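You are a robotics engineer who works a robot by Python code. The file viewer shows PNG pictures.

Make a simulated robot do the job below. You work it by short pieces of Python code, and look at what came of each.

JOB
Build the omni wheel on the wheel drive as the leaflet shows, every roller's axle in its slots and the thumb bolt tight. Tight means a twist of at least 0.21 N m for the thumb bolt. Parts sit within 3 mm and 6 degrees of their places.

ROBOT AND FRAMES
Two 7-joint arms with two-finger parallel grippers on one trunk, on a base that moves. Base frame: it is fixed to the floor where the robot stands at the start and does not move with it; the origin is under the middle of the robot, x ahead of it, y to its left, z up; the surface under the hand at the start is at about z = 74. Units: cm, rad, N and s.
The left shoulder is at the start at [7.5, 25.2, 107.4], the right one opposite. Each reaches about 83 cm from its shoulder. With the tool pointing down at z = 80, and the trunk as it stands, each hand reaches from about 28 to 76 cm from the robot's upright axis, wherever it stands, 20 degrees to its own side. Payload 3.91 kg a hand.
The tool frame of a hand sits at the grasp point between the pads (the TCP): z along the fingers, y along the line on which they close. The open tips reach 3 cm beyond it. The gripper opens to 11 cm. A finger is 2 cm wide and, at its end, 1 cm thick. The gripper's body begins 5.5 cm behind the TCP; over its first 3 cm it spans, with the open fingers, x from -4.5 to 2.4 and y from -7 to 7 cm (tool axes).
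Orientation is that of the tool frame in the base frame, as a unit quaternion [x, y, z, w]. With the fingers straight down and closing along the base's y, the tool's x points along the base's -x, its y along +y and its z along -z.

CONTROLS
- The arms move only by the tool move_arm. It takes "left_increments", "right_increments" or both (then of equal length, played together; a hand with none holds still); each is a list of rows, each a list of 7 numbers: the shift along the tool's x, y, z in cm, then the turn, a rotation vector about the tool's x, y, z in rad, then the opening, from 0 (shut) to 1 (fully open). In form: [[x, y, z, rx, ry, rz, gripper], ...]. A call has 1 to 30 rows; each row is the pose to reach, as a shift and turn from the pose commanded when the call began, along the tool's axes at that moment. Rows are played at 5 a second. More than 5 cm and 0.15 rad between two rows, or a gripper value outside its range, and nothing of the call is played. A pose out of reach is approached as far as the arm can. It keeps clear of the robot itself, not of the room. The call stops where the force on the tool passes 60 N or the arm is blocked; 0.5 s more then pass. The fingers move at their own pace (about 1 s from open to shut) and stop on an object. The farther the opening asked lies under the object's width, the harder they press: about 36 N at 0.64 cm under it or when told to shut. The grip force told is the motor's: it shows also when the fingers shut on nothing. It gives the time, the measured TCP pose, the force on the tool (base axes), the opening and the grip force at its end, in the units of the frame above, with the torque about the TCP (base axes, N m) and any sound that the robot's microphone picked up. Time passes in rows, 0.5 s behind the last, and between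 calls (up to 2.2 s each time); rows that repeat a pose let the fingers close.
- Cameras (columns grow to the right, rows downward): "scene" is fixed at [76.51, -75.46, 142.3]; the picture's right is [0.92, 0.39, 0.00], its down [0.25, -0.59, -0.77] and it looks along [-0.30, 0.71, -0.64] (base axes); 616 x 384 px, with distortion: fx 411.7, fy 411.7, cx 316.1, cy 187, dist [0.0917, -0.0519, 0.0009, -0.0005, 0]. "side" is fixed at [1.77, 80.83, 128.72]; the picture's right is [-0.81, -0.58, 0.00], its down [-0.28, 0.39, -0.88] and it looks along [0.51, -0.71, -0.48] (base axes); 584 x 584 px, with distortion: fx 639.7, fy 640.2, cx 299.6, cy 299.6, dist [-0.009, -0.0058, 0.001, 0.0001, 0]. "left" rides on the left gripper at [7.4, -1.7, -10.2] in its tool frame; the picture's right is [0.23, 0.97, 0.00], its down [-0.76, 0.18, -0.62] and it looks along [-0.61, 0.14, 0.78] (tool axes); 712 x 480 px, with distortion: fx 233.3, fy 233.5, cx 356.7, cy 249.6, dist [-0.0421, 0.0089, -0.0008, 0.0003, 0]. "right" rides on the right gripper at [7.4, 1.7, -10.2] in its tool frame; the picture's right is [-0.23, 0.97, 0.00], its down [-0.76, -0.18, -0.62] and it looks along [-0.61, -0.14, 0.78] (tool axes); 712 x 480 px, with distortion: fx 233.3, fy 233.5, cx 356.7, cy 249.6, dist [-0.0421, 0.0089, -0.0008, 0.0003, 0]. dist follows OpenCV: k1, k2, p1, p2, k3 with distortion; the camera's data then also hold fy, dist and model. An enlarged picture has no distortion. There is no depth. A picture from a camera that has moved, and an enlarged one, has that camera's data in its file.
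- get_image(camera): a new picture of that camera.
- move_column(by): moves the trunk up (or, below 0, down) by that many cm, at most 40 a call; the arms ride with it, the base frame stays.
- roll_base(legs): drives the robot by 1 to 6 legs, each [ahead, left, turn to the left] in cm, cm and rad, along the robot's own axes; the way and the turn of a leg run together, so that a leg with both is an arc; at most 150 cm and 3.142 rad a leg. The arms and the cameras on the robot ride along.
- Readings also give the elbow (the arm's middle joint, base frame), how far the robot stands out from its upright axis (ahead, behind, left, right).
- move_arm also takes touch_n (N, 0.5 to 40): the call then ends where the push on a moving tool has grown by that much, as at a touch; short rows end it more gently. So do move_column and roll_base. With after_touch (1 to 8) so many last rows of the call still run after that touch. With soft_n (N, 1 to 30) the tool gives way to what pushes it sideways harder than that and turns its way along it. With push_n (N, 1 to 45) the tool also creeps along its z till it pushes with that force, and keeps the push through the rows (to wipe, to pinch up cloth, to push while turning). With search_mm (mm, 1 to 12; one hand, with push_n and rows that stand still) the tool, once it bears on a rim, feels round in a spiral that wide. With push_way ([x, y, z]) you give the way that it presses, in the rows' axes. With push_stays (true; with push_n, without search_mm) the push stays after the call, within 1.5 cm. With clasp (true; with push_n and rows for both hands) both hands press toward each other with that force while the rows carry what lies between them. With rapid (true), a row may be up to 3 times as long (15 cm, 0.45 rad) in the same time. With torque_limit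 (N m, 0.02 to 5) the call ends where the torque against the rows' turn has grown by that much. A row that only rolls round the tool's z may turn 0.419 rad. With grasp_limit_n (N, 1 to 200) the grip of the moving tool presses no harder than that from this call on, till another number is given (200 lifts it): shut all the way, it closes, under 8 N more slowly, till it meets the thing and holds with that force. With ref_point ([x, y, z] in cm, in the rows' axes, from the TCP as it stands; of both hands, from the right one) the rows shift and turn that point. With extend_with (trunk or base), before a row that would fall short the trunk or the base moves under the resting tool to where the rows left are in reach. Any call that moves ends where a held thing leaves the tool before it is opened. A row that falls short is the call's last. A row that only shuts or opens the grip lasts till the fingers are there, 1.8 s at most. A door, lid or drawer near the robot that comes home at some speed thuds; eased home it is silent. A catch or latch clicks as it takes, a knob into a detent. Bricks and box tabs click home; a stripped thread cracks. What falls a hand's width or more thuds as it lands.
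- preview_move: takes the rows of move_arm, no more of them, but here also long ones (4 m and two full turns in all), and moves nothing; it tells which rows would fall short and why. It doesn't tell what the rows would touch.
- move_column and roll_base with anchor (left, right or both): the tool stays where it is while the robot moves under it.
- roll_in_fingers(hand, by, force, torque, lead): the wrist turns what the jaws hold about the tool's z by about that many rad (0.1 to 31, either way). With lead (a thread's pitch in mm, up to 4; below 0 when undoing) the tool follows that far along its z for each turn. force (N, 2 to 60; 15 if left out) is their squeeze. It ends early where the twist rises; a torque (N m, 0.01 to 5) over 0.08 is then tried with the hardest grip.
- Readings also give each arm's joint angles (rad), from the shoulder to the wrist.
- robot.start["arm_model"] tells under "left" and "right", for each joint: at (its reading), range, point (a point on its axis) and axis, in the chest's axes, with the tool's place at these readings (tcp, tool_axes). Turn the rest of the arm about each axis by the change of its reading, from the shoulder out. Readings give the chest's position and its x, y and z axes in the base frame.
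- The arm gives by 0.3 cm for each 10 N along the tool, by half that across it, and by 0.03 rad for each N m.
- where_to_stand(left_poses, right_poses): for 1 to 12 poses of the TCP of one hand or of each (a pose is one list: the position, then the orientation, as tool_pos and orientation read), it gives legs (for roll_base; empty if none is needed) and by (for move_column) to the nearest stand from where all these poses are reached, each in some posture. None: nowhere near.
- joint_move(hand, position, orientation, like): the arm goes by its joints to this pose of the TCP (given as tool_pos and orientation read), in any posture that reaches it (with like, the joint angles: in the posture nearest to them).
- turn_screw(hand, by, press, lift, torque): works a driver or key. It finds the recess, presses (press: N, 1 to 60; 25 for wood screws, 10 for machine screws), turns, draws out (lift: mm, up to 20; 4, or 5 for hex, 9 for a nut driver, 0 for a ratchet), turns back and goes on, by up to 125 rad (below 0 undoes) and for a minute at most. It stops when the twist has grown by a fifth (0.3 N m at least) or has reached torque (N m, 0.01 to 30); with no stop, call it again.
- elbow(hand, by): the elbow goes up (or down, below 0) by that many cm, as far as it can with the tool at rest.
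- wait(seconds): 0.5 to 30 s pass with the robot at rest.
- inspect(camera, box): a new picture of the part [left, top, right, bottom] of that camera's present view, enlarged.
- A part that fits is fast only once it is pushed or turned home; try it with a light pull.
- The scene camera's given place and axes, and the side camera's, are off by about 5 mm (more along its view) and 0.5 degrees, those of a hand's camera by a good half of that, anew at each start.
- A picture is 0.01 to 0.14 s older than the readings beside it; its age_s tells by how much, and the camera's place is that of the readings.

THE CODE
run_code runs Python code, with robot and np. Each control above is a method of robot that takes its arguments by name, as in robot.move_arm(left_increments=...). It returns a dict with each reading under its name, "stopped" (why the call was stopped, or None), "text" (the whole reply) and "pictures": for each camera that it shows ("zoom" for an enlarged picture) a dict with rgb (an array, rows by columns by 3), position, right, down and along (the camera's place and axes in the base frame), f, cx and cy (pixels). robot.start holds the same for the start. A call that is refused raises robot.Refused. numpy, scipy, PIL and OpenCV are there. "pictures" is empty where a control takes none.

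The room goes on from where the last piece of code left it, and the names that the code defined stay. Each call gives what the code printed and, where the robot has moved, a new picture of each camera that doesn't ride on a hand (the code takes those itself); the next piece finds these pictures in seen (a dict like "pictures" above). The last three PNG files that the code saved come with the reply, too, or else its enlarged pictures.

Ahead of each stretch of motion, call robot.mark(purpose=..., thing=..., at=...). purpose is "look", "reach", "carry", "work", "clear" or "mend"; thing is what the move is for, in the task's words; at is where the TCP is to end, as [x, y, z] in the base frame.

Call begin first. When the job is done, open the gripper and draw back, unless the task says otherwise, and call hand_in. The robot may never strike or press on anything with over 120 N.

Request:
begin()

```text
The code runs in /workdir/runs/start0.
time_s: 0.0
left_tool_pos: [55.03, 10.22, 99.97]
left_orientation: [0.0, 1.0, 0.0, 0.0]
left_contact_force: [0.9, 0.3, -0.8]
left_torque: [0.02, 0.02, -0.02]
left_gripper_width: 10.99
left_grasp_force: 0.0
left_joint angles: [2.412, 0.412, -1.644, 1.489, 1.834, -1.635, 1.077]
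left_elbow: [37.93, 35.93, 116.11]
right_tool_pos: [33.55, -27.2, 110.86]
right_orientation: [0.0, 1.0, -0.001, 0.0]
right_contact_force: [0.2, 0.0, 0.0]
right_torque: [0.02, 0.02, 0.02]
right_gripper_width: 10.97
right_grasp_force: 0.0
right_joint angles: [0.428, 2.257, 0.675, 2.197, -0.744, 1.511, -2.253]
right_elbow: [12.56, -50.12, 129.52]
trunk travel left (down, up): [-33.7, 17.7]
robot x, y, heading: [0.11, 0.03, 0.002]
stands out: [60.0, 30.9, 42.5, 57.6]
chest position: [5.79, -0.06, 108.37]
chest axes: [[0.8524, 0.0, -0.5229], [0.0, 1.0, 0.0], [0.5229, 0.0, 0.8524]]
at 0 s; pictures: scene, side
```

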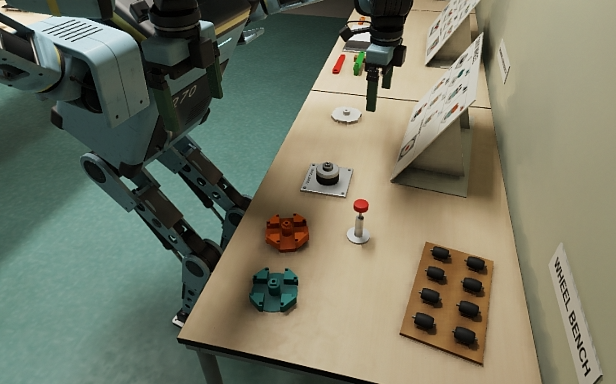

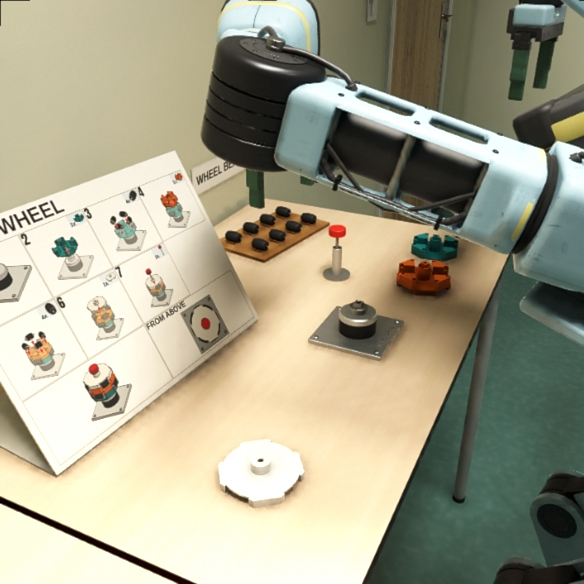

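```python
from PIL import Image
import cv2
print(robot.start.keys())
def save(p,name,scale=1):
    im=Image.fromarray(np.asarray(p['rgb']).astype(np.uint8))
    if scale!=1: im=im.resize((int(im.width*scale),int(im.height*scale)),Image.LANCZOS)
    im.save(name)
r=robot.inspect(camera='side',box=[0,140,280,480]); print(r['text']); print({k:v for k,v in r['pictures']['zoom'].items() if k!='rgb'}, r['pictures']['zoom']['rgb'].shape)
save(r['pictures']['zoom'],'a.png')
r=robot.get_image(camera='left'); save(r['pictures']['left'],'b.png');print({k:v for k,v in r['pictures']['left'].items() if k!='rgb'})
r=robot.get_image(camera='right'); save(r['pictures']['right'],'c.png')
```

```text
dict_keys(['stopped', 'text', 'time_s', 'left_tool_pos', 'left_orientation', 'left_contact_force', 'left_torque', 'left_gripper_width', 'left_grasp_force', 'left_joint angles', 'left_elbow', 'right_tool_pos', 'right_orientation', 'right_contact_force', 'right_torque', 'right_gripper_width', 'right_grasp_force', 'right_joint angles', 'right_elbow', 'trunk travel left (down, up)', 'robot x, y, heading', 'stands out', 'chest position', 'chest axes', 'pictures', 'arm_model'])
1.71 times; it has an f, cx and cy of its own
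{'position': array([  1.77,  80.83, 128.72]), 'right': array([-0.8146, -0.5801,  0.    ]), 'down': array([-0.2786,  0.3912, -0.8771]), 'along': array([ 0.5088, -0.7145, -0.4803]), 'f': 1096.3, 'cx': 516.3, 'cy': 274.5, 'age_s': 0.048} (584, 584, 3)
{'position': array([ 47.6 ,   8.43, 110.29]), 'right': array([-2.281e-01,  9.737e-01, -3.000e-04]), 'down': array([0.7608, 0.1783, 0.6241]), 'along': array([ 0.6076,  0.1421, -0.7814]), 'f': 233.3, 'cx': 356.7, 'cy': 249.6, 'fy': 233.5, 'dist': array([-0.0421,  0.0089, -0.0008,  0.0003,  0.    ]), 'model': 'radial', 'age_s': 0.035}
at 0 s; pictures: a.png, b.png, c.png
```

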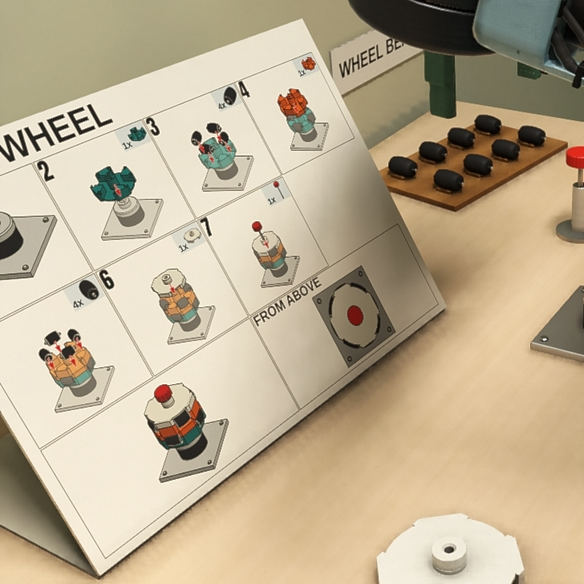

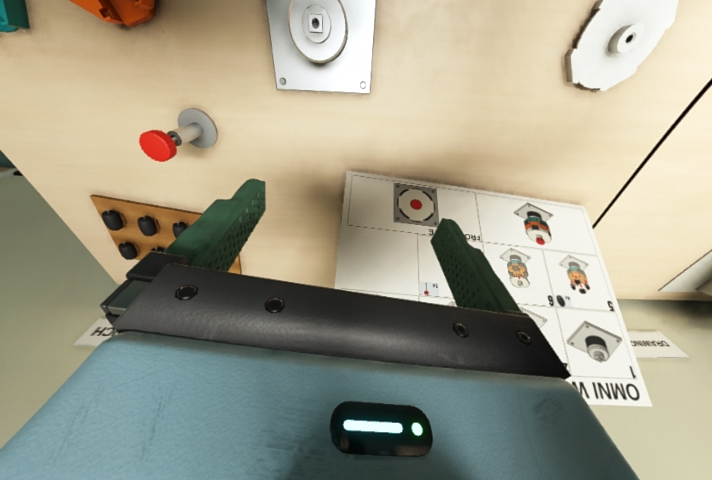

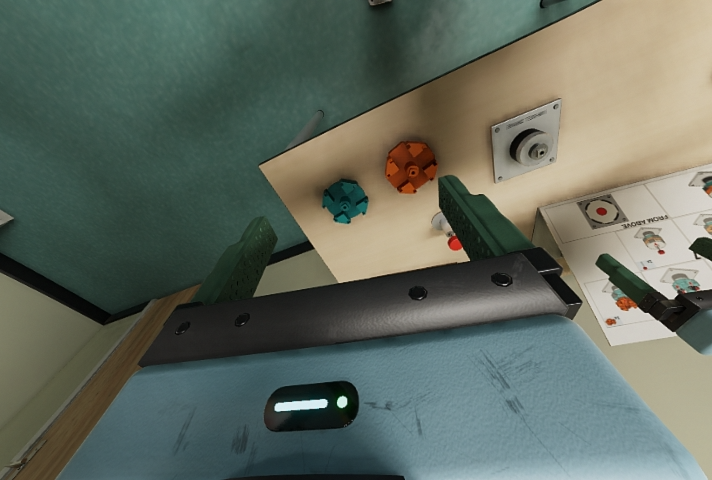

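```python
def zoom(cam,box,name,scale=1):
    r=robot.inspect(camera=cam,box=box); p=r['pictures']['zoom']; save(p,name,scale); return p
zoom('side',[20,200,120,300],'a.png',1.6)
zoom('side',[95,160,205,270],'b.png',1.6)
zoom('side',[0,280,130,400],'c.png',1.6)
```

```text
at 0 s; pictures: a.png, b.png, c.png
```

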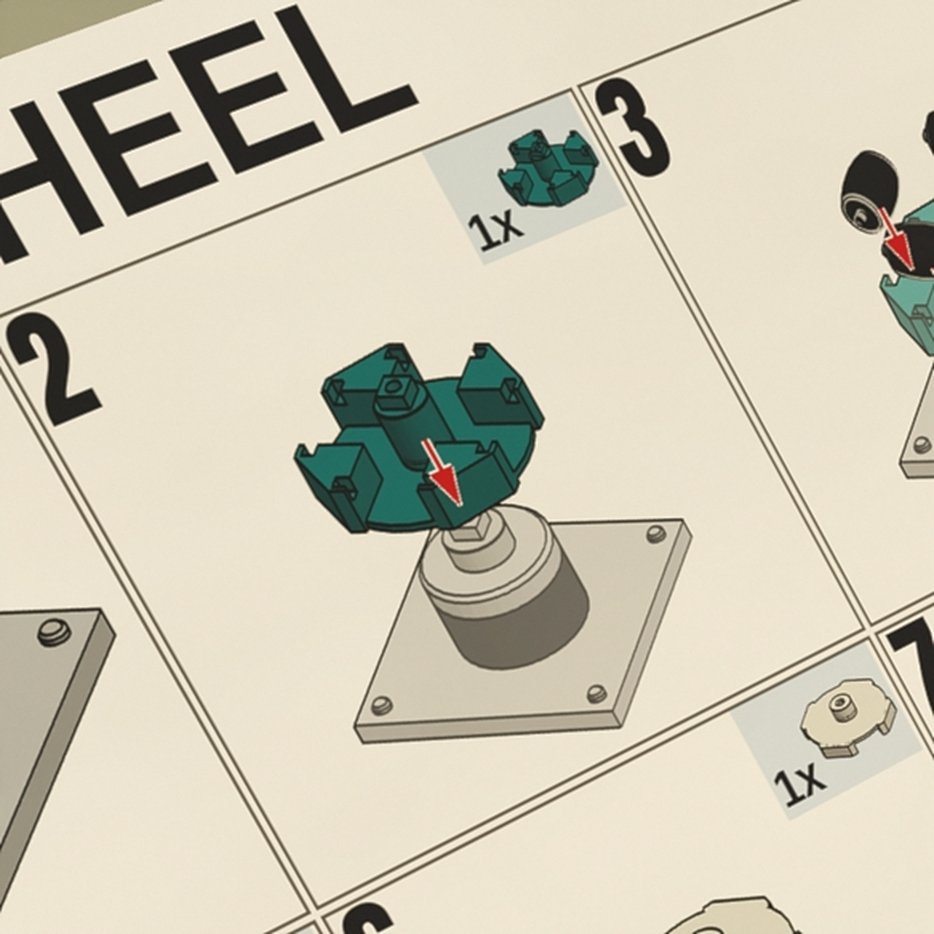

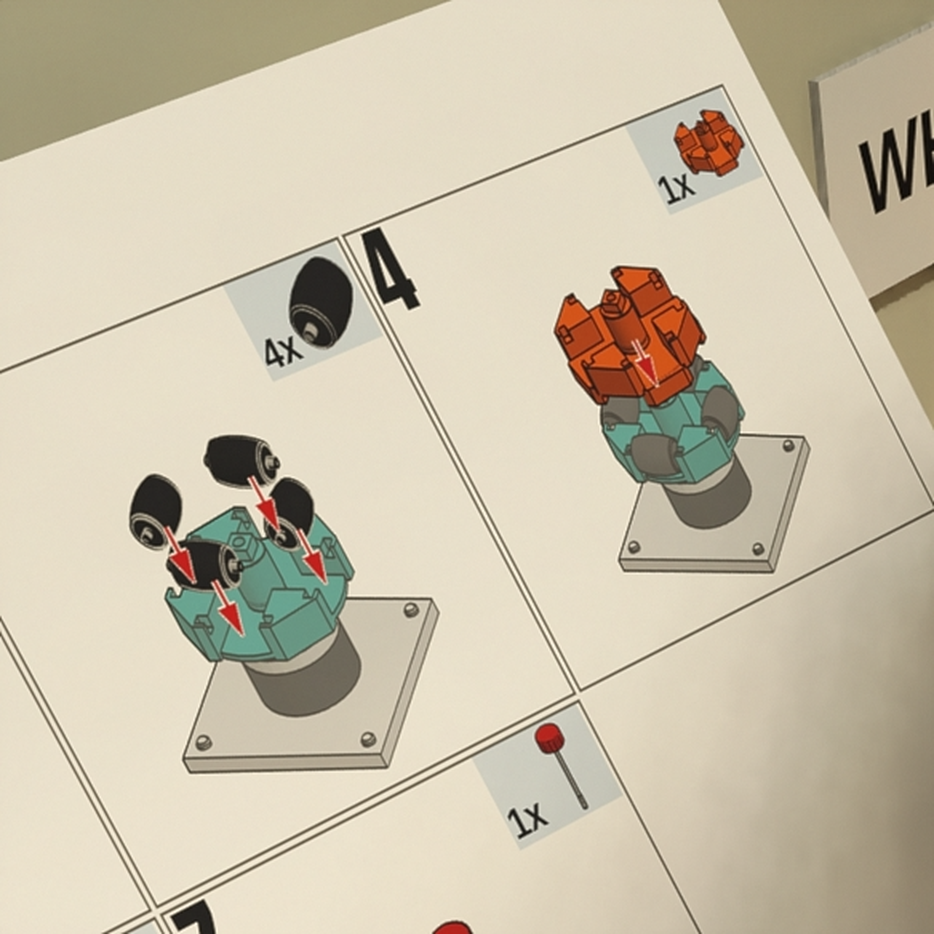

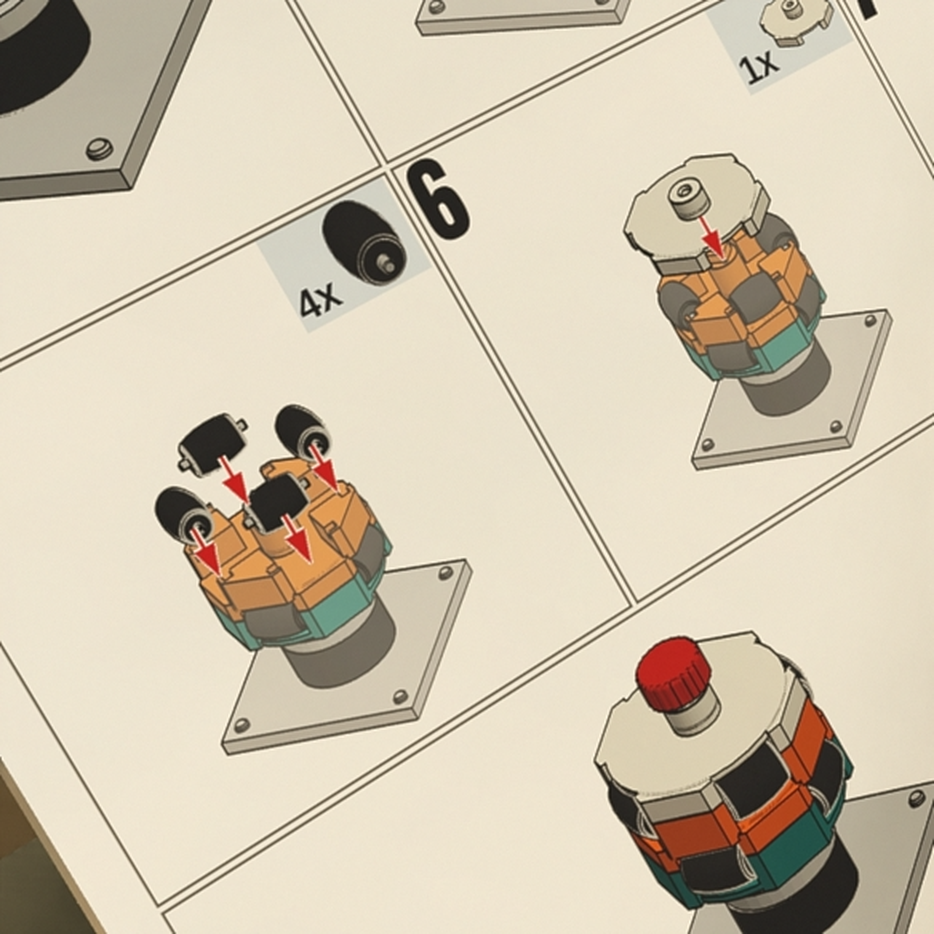

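```python
zoom('side',[125,240,245,360],'a.png',1.6)
zoom('side',[60,345,150,435],'b.png',1.6)
zoom('left',[480,180,660,400],'c.png',1.4)
```

```text
at 0 s; pictures: a.png, b.png, c.png
```

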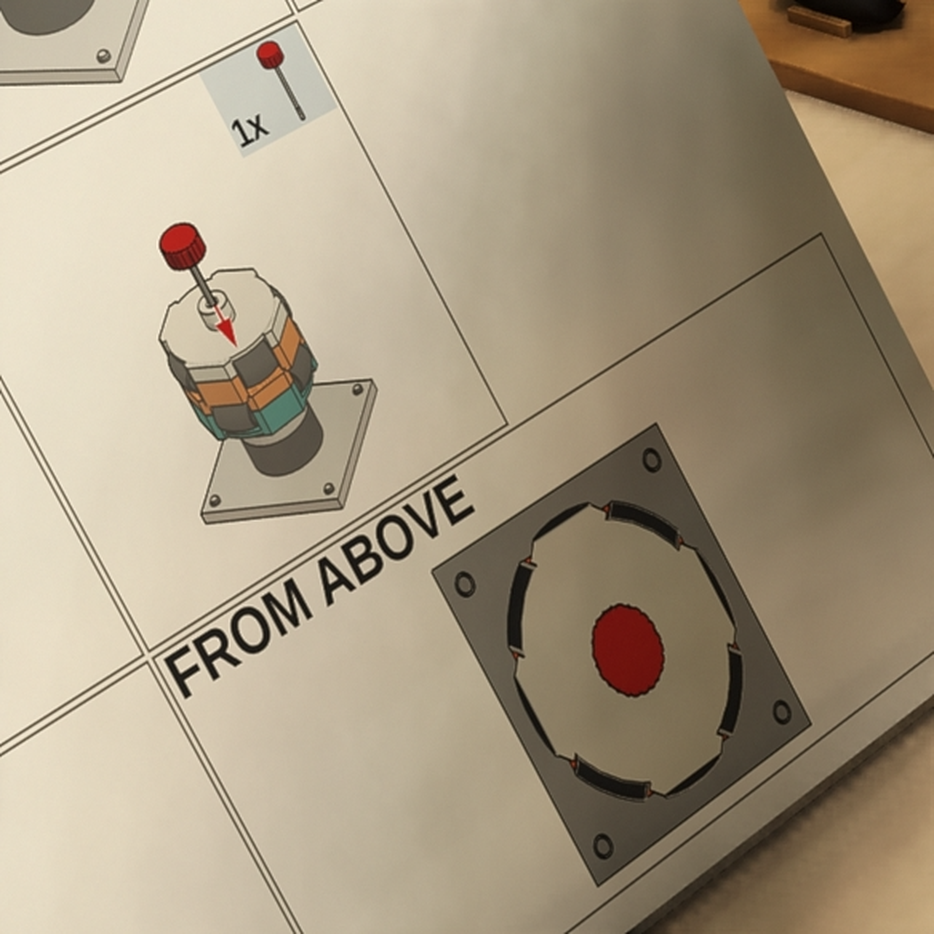

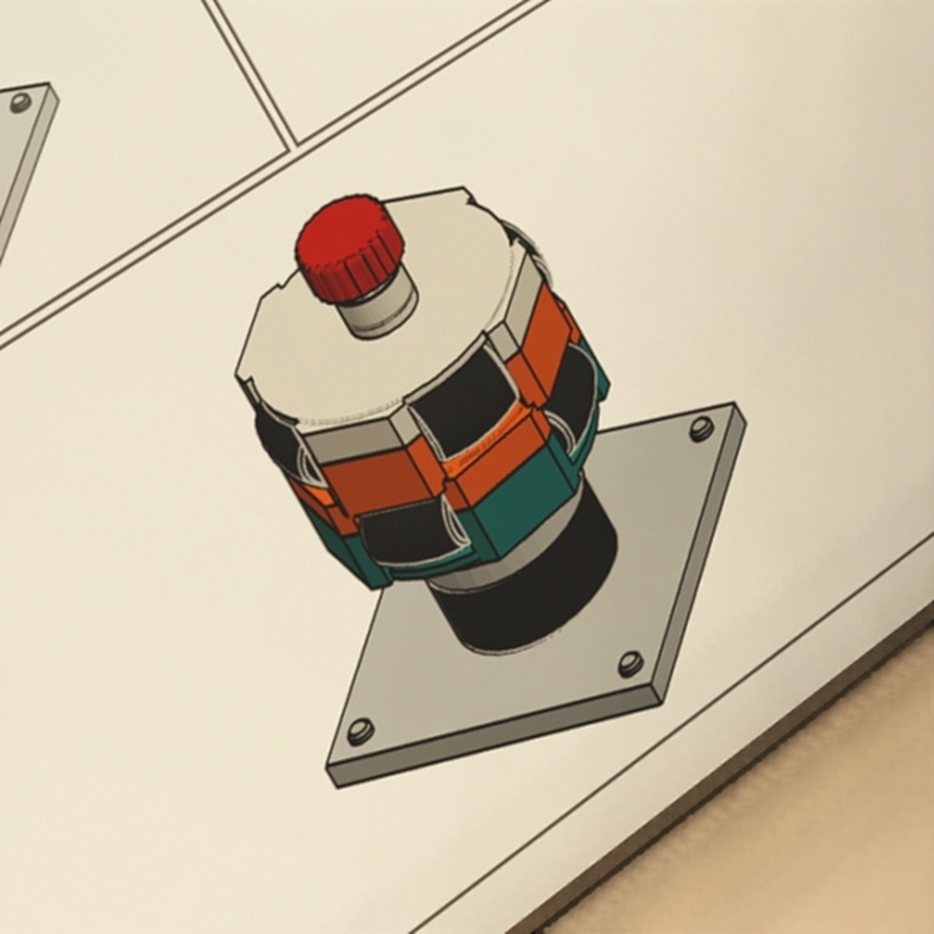

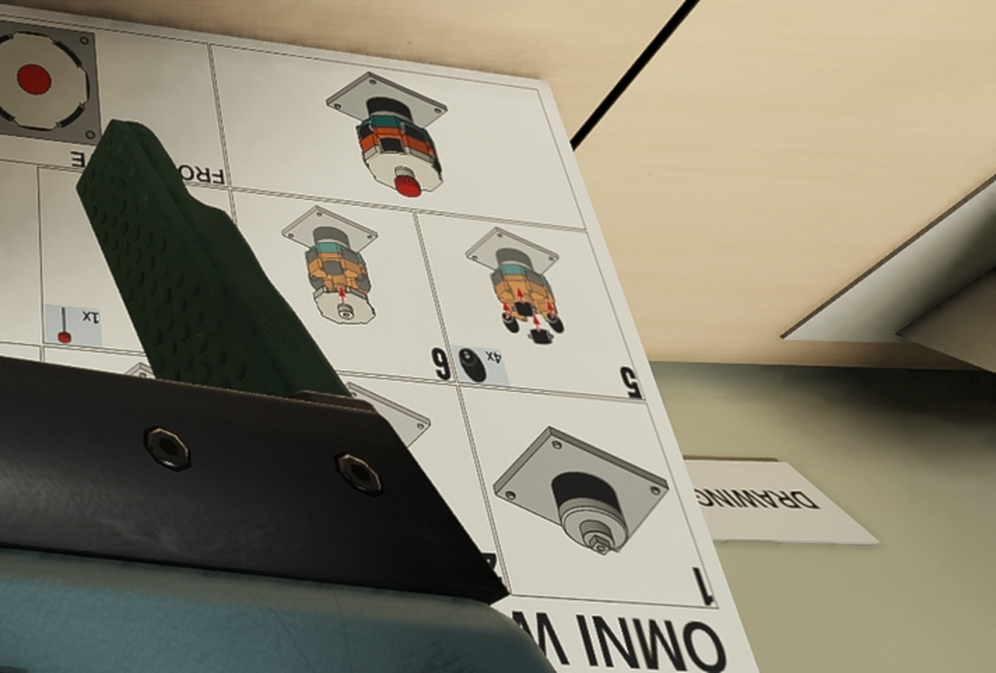

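```python
zs_h=zoom('side',[385,215,475,305],'a.png',1.6)
zs_d=zoom('side',[305,275,410,375],'b.png',1.6)
zs_c=zoom('side',[210,420,310,520],'c.png',1.6)
```

```text
at 0 s; pictures: a.png, b.png, c.png
```

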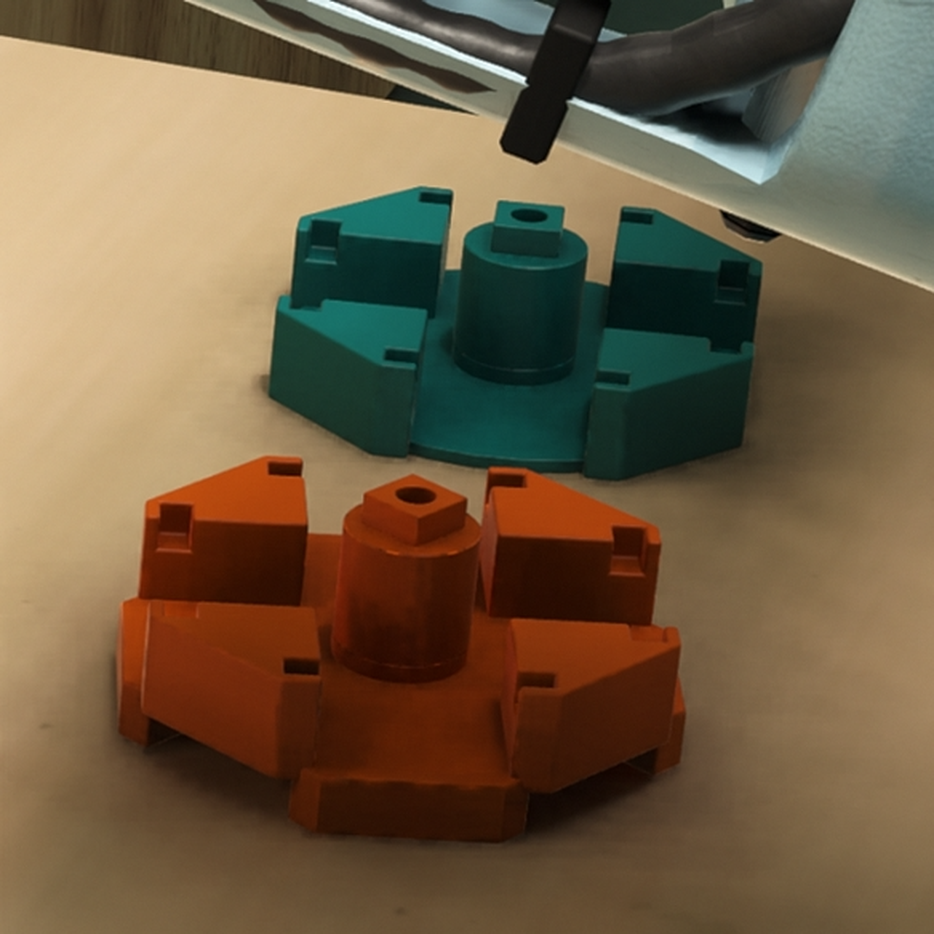

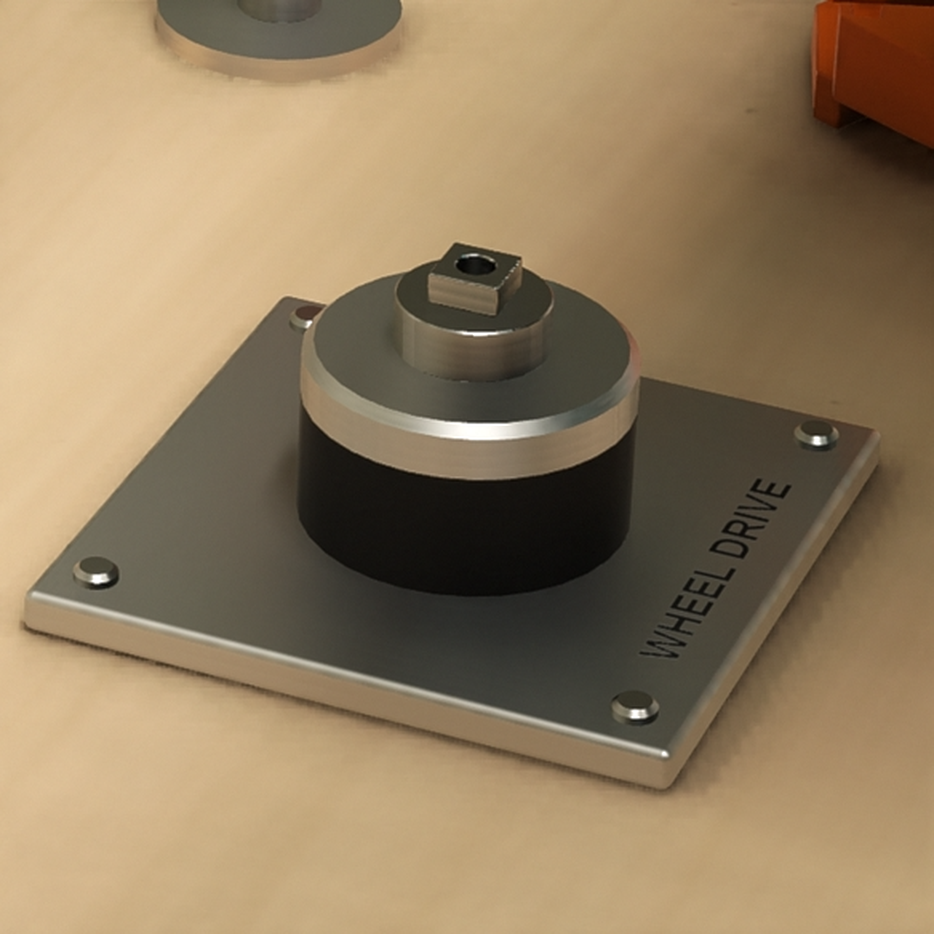

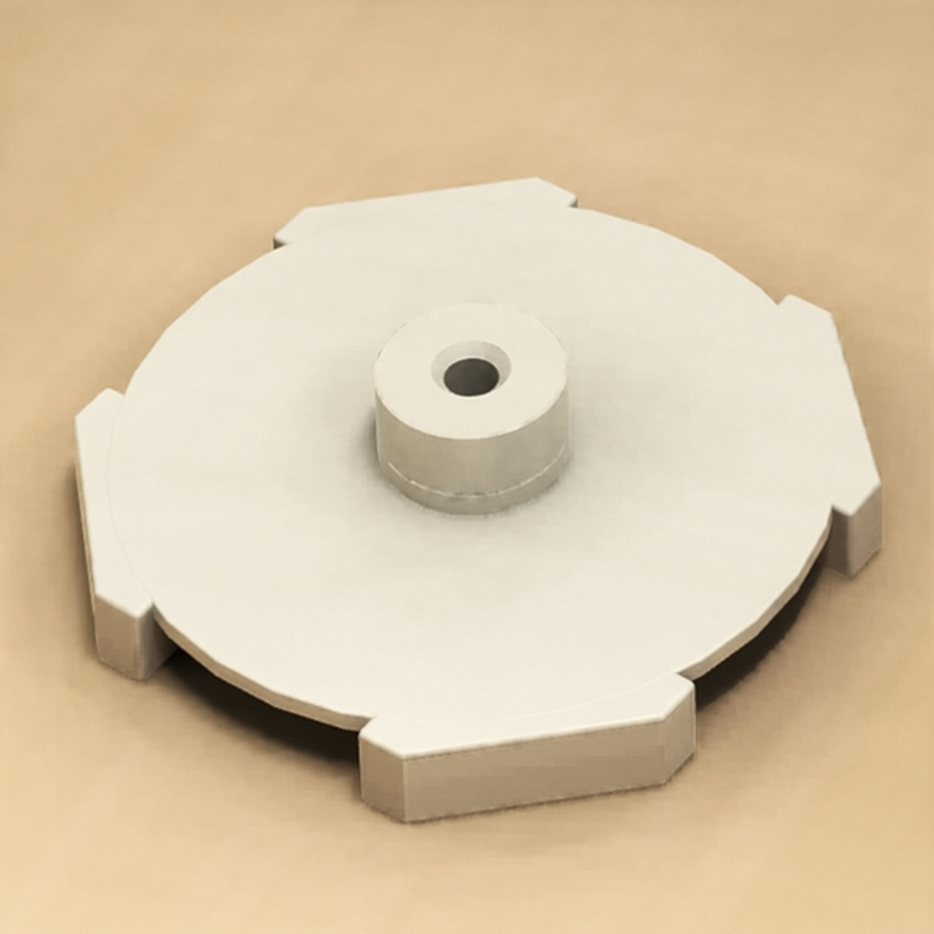

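```python
zc_t=zoom('scene',[242,258,306,322],'a.png',2)
zc_o=zoom('scene',[255,200,319,264],'b.png',2)
zc_d=zoom('scene',[295,146,359,210],'c.png',2)
for z in (zc_t,zs_h): print({k:v for k,v in z.items() if k!='rgb'}, z['rgb'].shape)
```

```text
{'position': array([ 76.51, -75.46, 142.3 ]), 'right': array([0.9206, 0.3905, 0.    ]), 'down': array([ 0.2484, -0.5858, -0.7714]), 'along': array([-0.3012,  0.7102, -0.6363]), 'f': 2513.9, 'cx': 563.4, 'cy': -431.2, 'age_s': 0.051} (385, 616, 3)
{'position': array([  1.77,  80.83, 128.72]), 'right': array([-0.8146, -0.5801,  0.    ]), 'down': array([-0.2786,  0.3912, -0.8771]), 'along': array([ 0.5088, -0.7145, -0.4803]), 'f': 4144.6, 'cx': -553.5, 'cy': 548.8, 'age_s': 0.048} (584, 584, 3)
at 0 s; pictures: a.png, b.png, c.png
```

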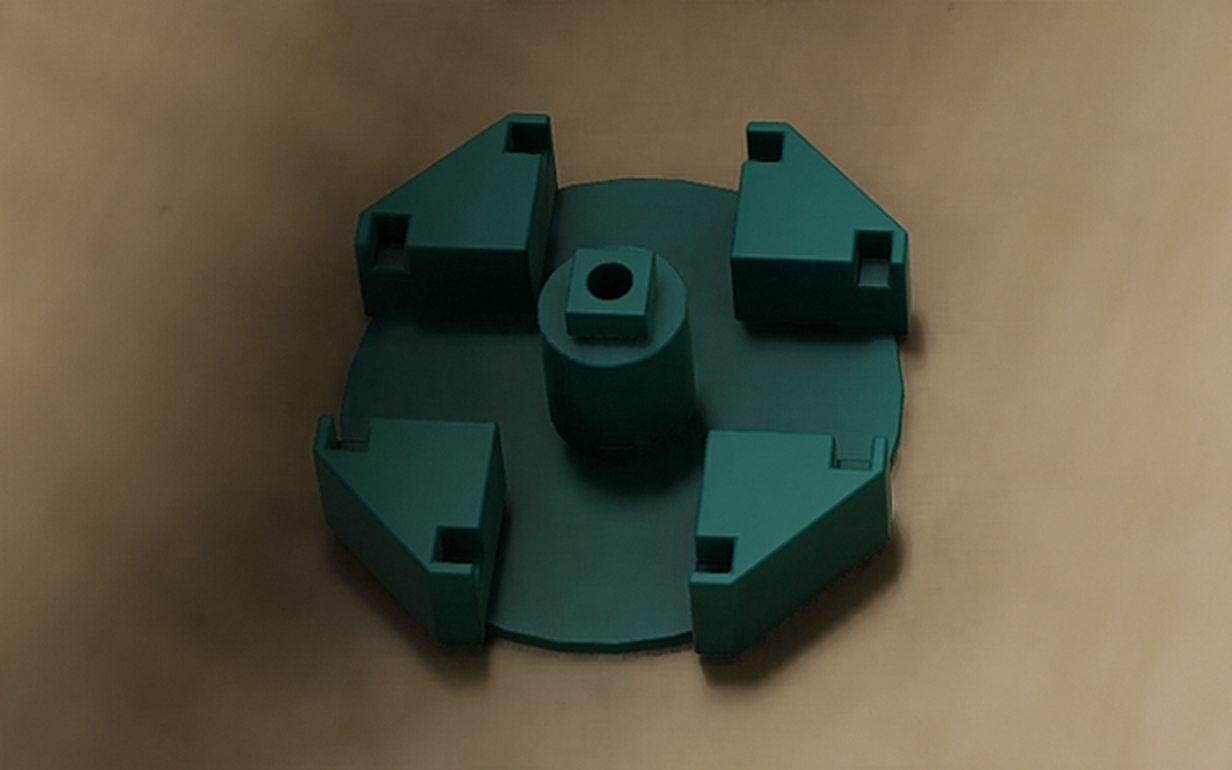

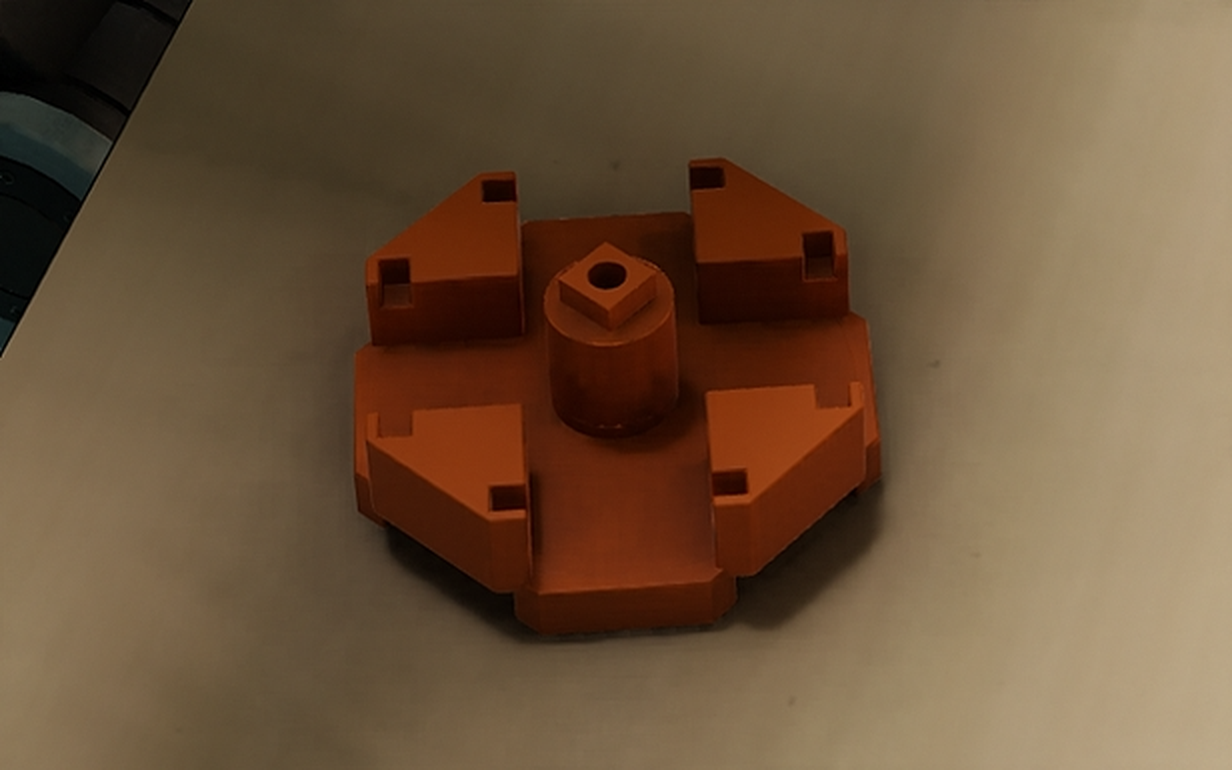

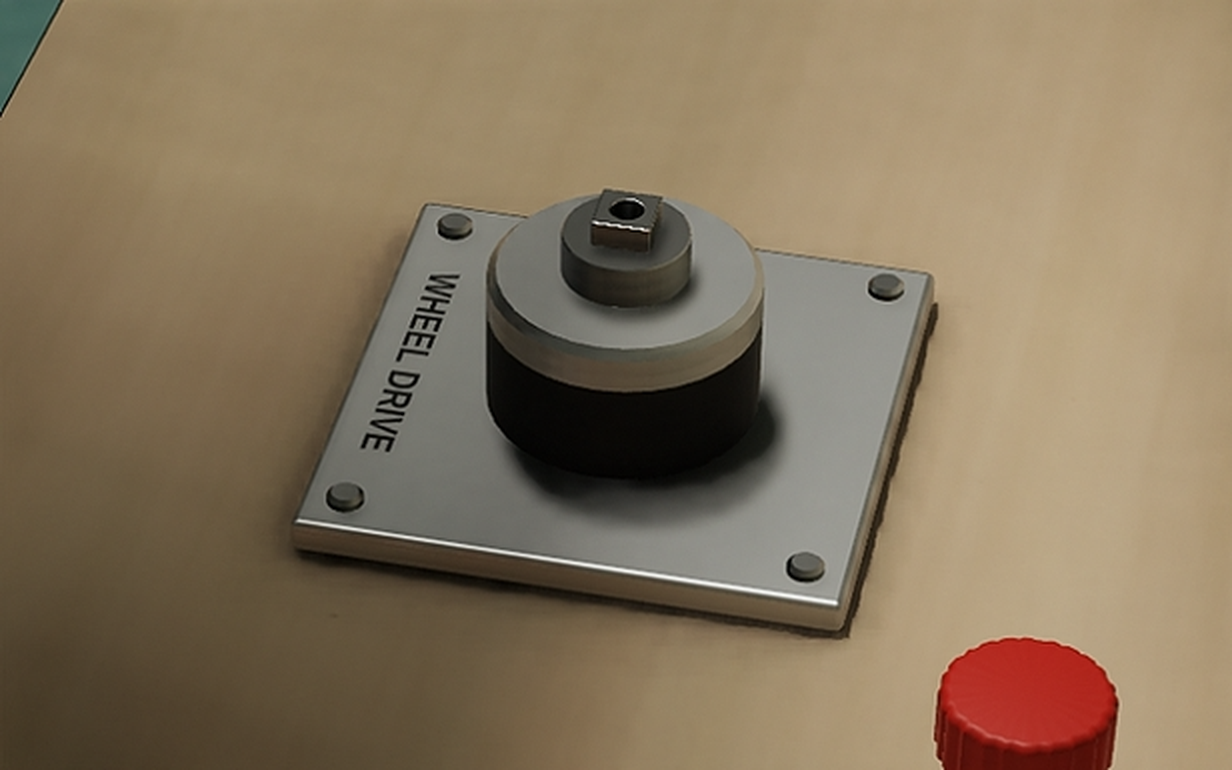

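```python
zc_r=zoom('scene',[385,235,515,370],'a.png',2)
zs_r=zoom('side',[215,175,335,295],'b.png',1.6)
zs_b=zoom('side',[290,205,387,302],'c.png',1.6)
```

```text
at 0 s; pictures: a.png, b.png, c.png
```

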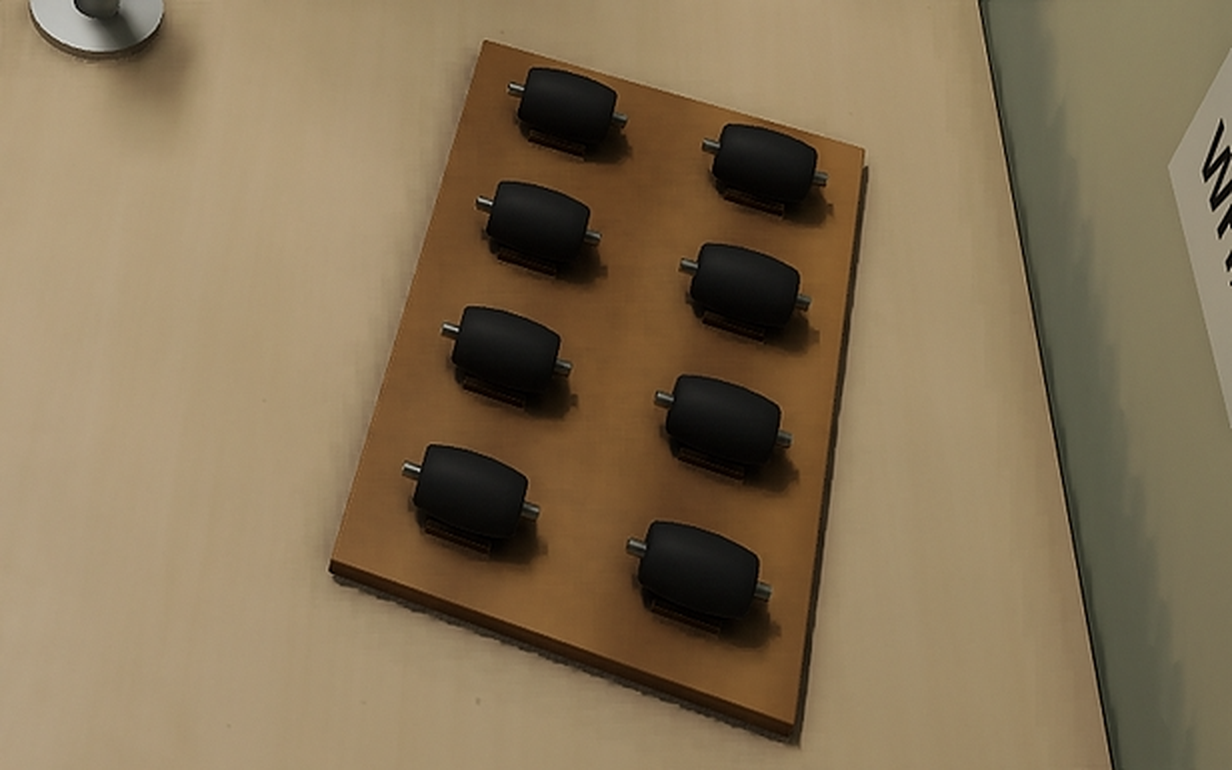

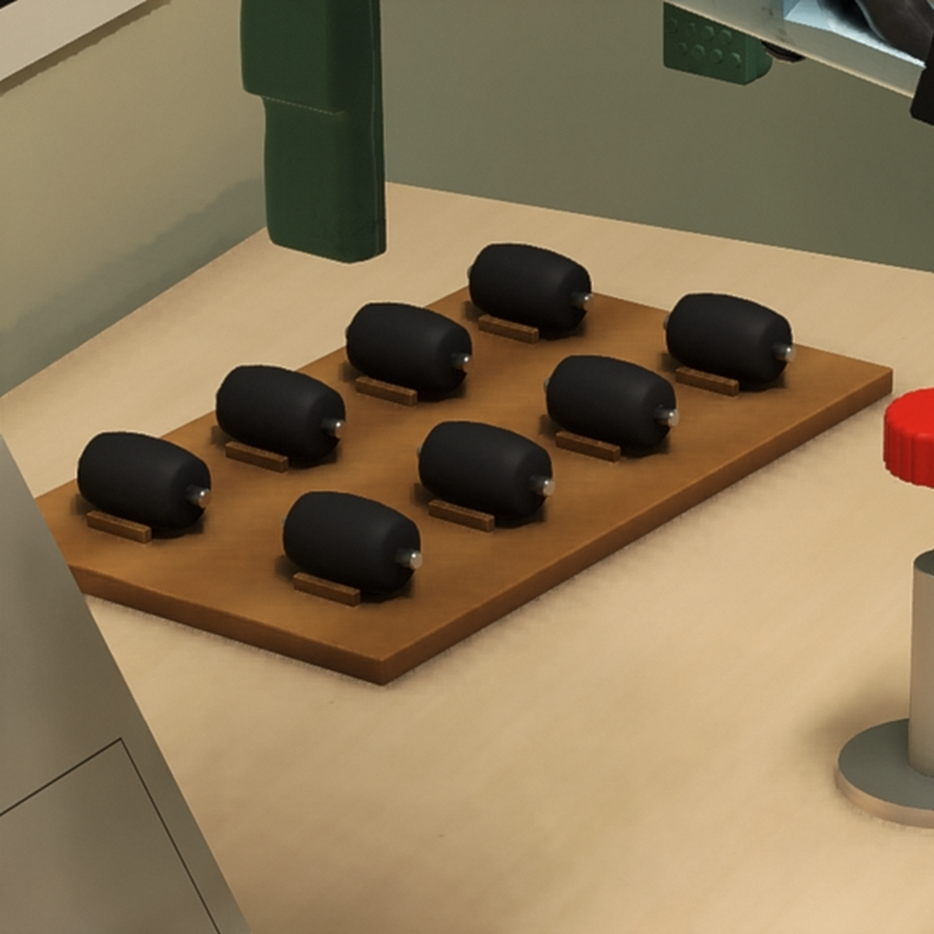

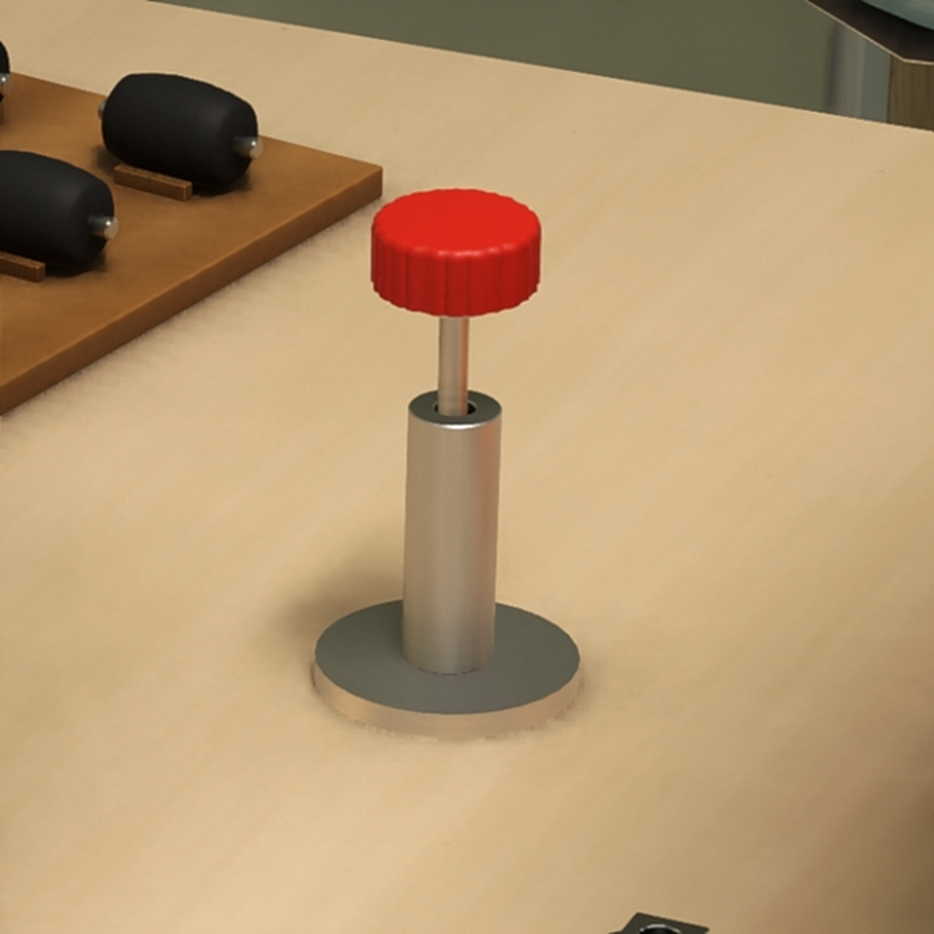

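```python
zr_h=zoom('right',[315,130,445,230],'a.png',1.8)
zr_d=zoom('right',[470,95,590,185],'b.png',1.8)
zl_d=zoom('left',[255,0,395,100],'c.png',1.8)
for z in (zr_h,zr_d,zl_d): print({k:v for k,v in z.items() if k!='rgb'}, z['rgb'].shape)
print(robot.start['arm_model'])
```

```text
{'position': array([ 26.17, -25.45, 121.29]), 'right': array([2.279e-01, 9.737e-01, 7.000e-04]), 'down': array([ 0.7615, -0.1787,  0.6231]), 'along': array([ 0.6068, -0.1415, -0.7822]), 'f': 1104.2, 'cx': 243.6, 'cy': 573.7, 'age_s': 0.045} (481, 712, 3)
{'position': array([ 26.17, -25.45, 121.29]), 'right': array([2.279e-01, 9.737e-01, 7.000e-04]), 'down': array([ 0.7615, -0.1787,  0.6231]), 'along': array([ 0.6068, -0.1415, -0.7822]), 'f': 1172.1, 'cx': -543.8, 'cy': 808.9, 'age_s': 0.045} (481, 712, 3)
{'position': array([ 47.6 ,   8.43, 110.29]), 'right': array([-2.281e-01,  9.737e-01, -3.000e-04]), 'down': array([0.7608, 0.1783, 0.6241]), 'along': array([ 0.6076,  0.1421, -0.7814]), 'f': 1039.5, 'cx': 503.8, 'cy': 1157.4, 'age_s': 0.035} (481, 712, 3)
{'left': {'at': [2.41257, 0.41103, -1.64497, 1.48964, 1.83347, -1.63572, 1.07757], 'range': [[-1.15192, 2.96706], [-0.40143, 2.56563], [-2.56563, 2.56563], [0.03491, 2.51327], [-2.86234, 2.86234], [-2.00713, 2.00713], [-3.00197, 3.00197]], 'point': [[2.0, 18.2, 0.0], [2.0, 25.2, 0.0], [8.1, 29.19, 6.83], [23.28, 35.75, 23.5], [28.66, 28.53, 28.46], [36.37, 10.18, 34.78], [39.25, 10.18, 30.09]], 'axis': [[0.0, -1.0, 0.0], [-0.7459, 0.0, 0.6661], [-0.6106, -0.3996, -0.6837], [0.7241, 0.0679, -0.6863], [-0.3691, 0.8788, -0.3025], [-0.7507, -0.4738, -0.4604], [-0.5228, 0.0, 0.8524]], 'slides': [False, False, False, False, False, False, False], 'tcp': [46.3, 10.18, 18.58], 'tool_axes': [[-0.8524, -0.0003, -0.5228], [-0.0003, 1.0, -0.0001], [0.5228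, 0.0, -0.8524]]}, 'right': {'at': [0.42708, 2.25706, 0.67509, 2.19807, -0.74368, 1.5118, -2.25322], 'range': [[-1.15192, 2.96706], [-0.40143, 2.56563], [-2.56563, 2.56563], [0.03491, 2.51327], [-2.86234, 2.86234], [-2.00713, 2.00713], [-3.00197, 3.00197]], 'point': [[2.0, -18.2, 0.0], [2.0, -25.2, 0.0], [-0.62, -32.92, 5.76], [-5.2, -49.76, 21.48], [0.63, -43.32, 26.98], [12.48, -27.14, 32.82], [15.36, -27.14, 28.13]], 'axis': [[0.0, -1.0, 0.0], [-0.9102, 0.0, -0.4142], [-0.2625, -0.7736, 0.5767], [-0.819, 0.4947, 0.2908], [0.5672, 0.7747, 0.2796], [-0.6617, 0.6308, -0.4054], [0.523, 0.0008, -0.8523]], 'slides': [False, False, False, False, False, False, False], 'tcp': [22.42, -27.13, 16.62], 'tool_axes': [[-0.8523, 0.0001, -0.523], [-0.0004, 1.0, 0.0007], [0.523, 0.0008, -0.8523]]}}
at 0 s; pictures: a.png, b.png, c.png
```

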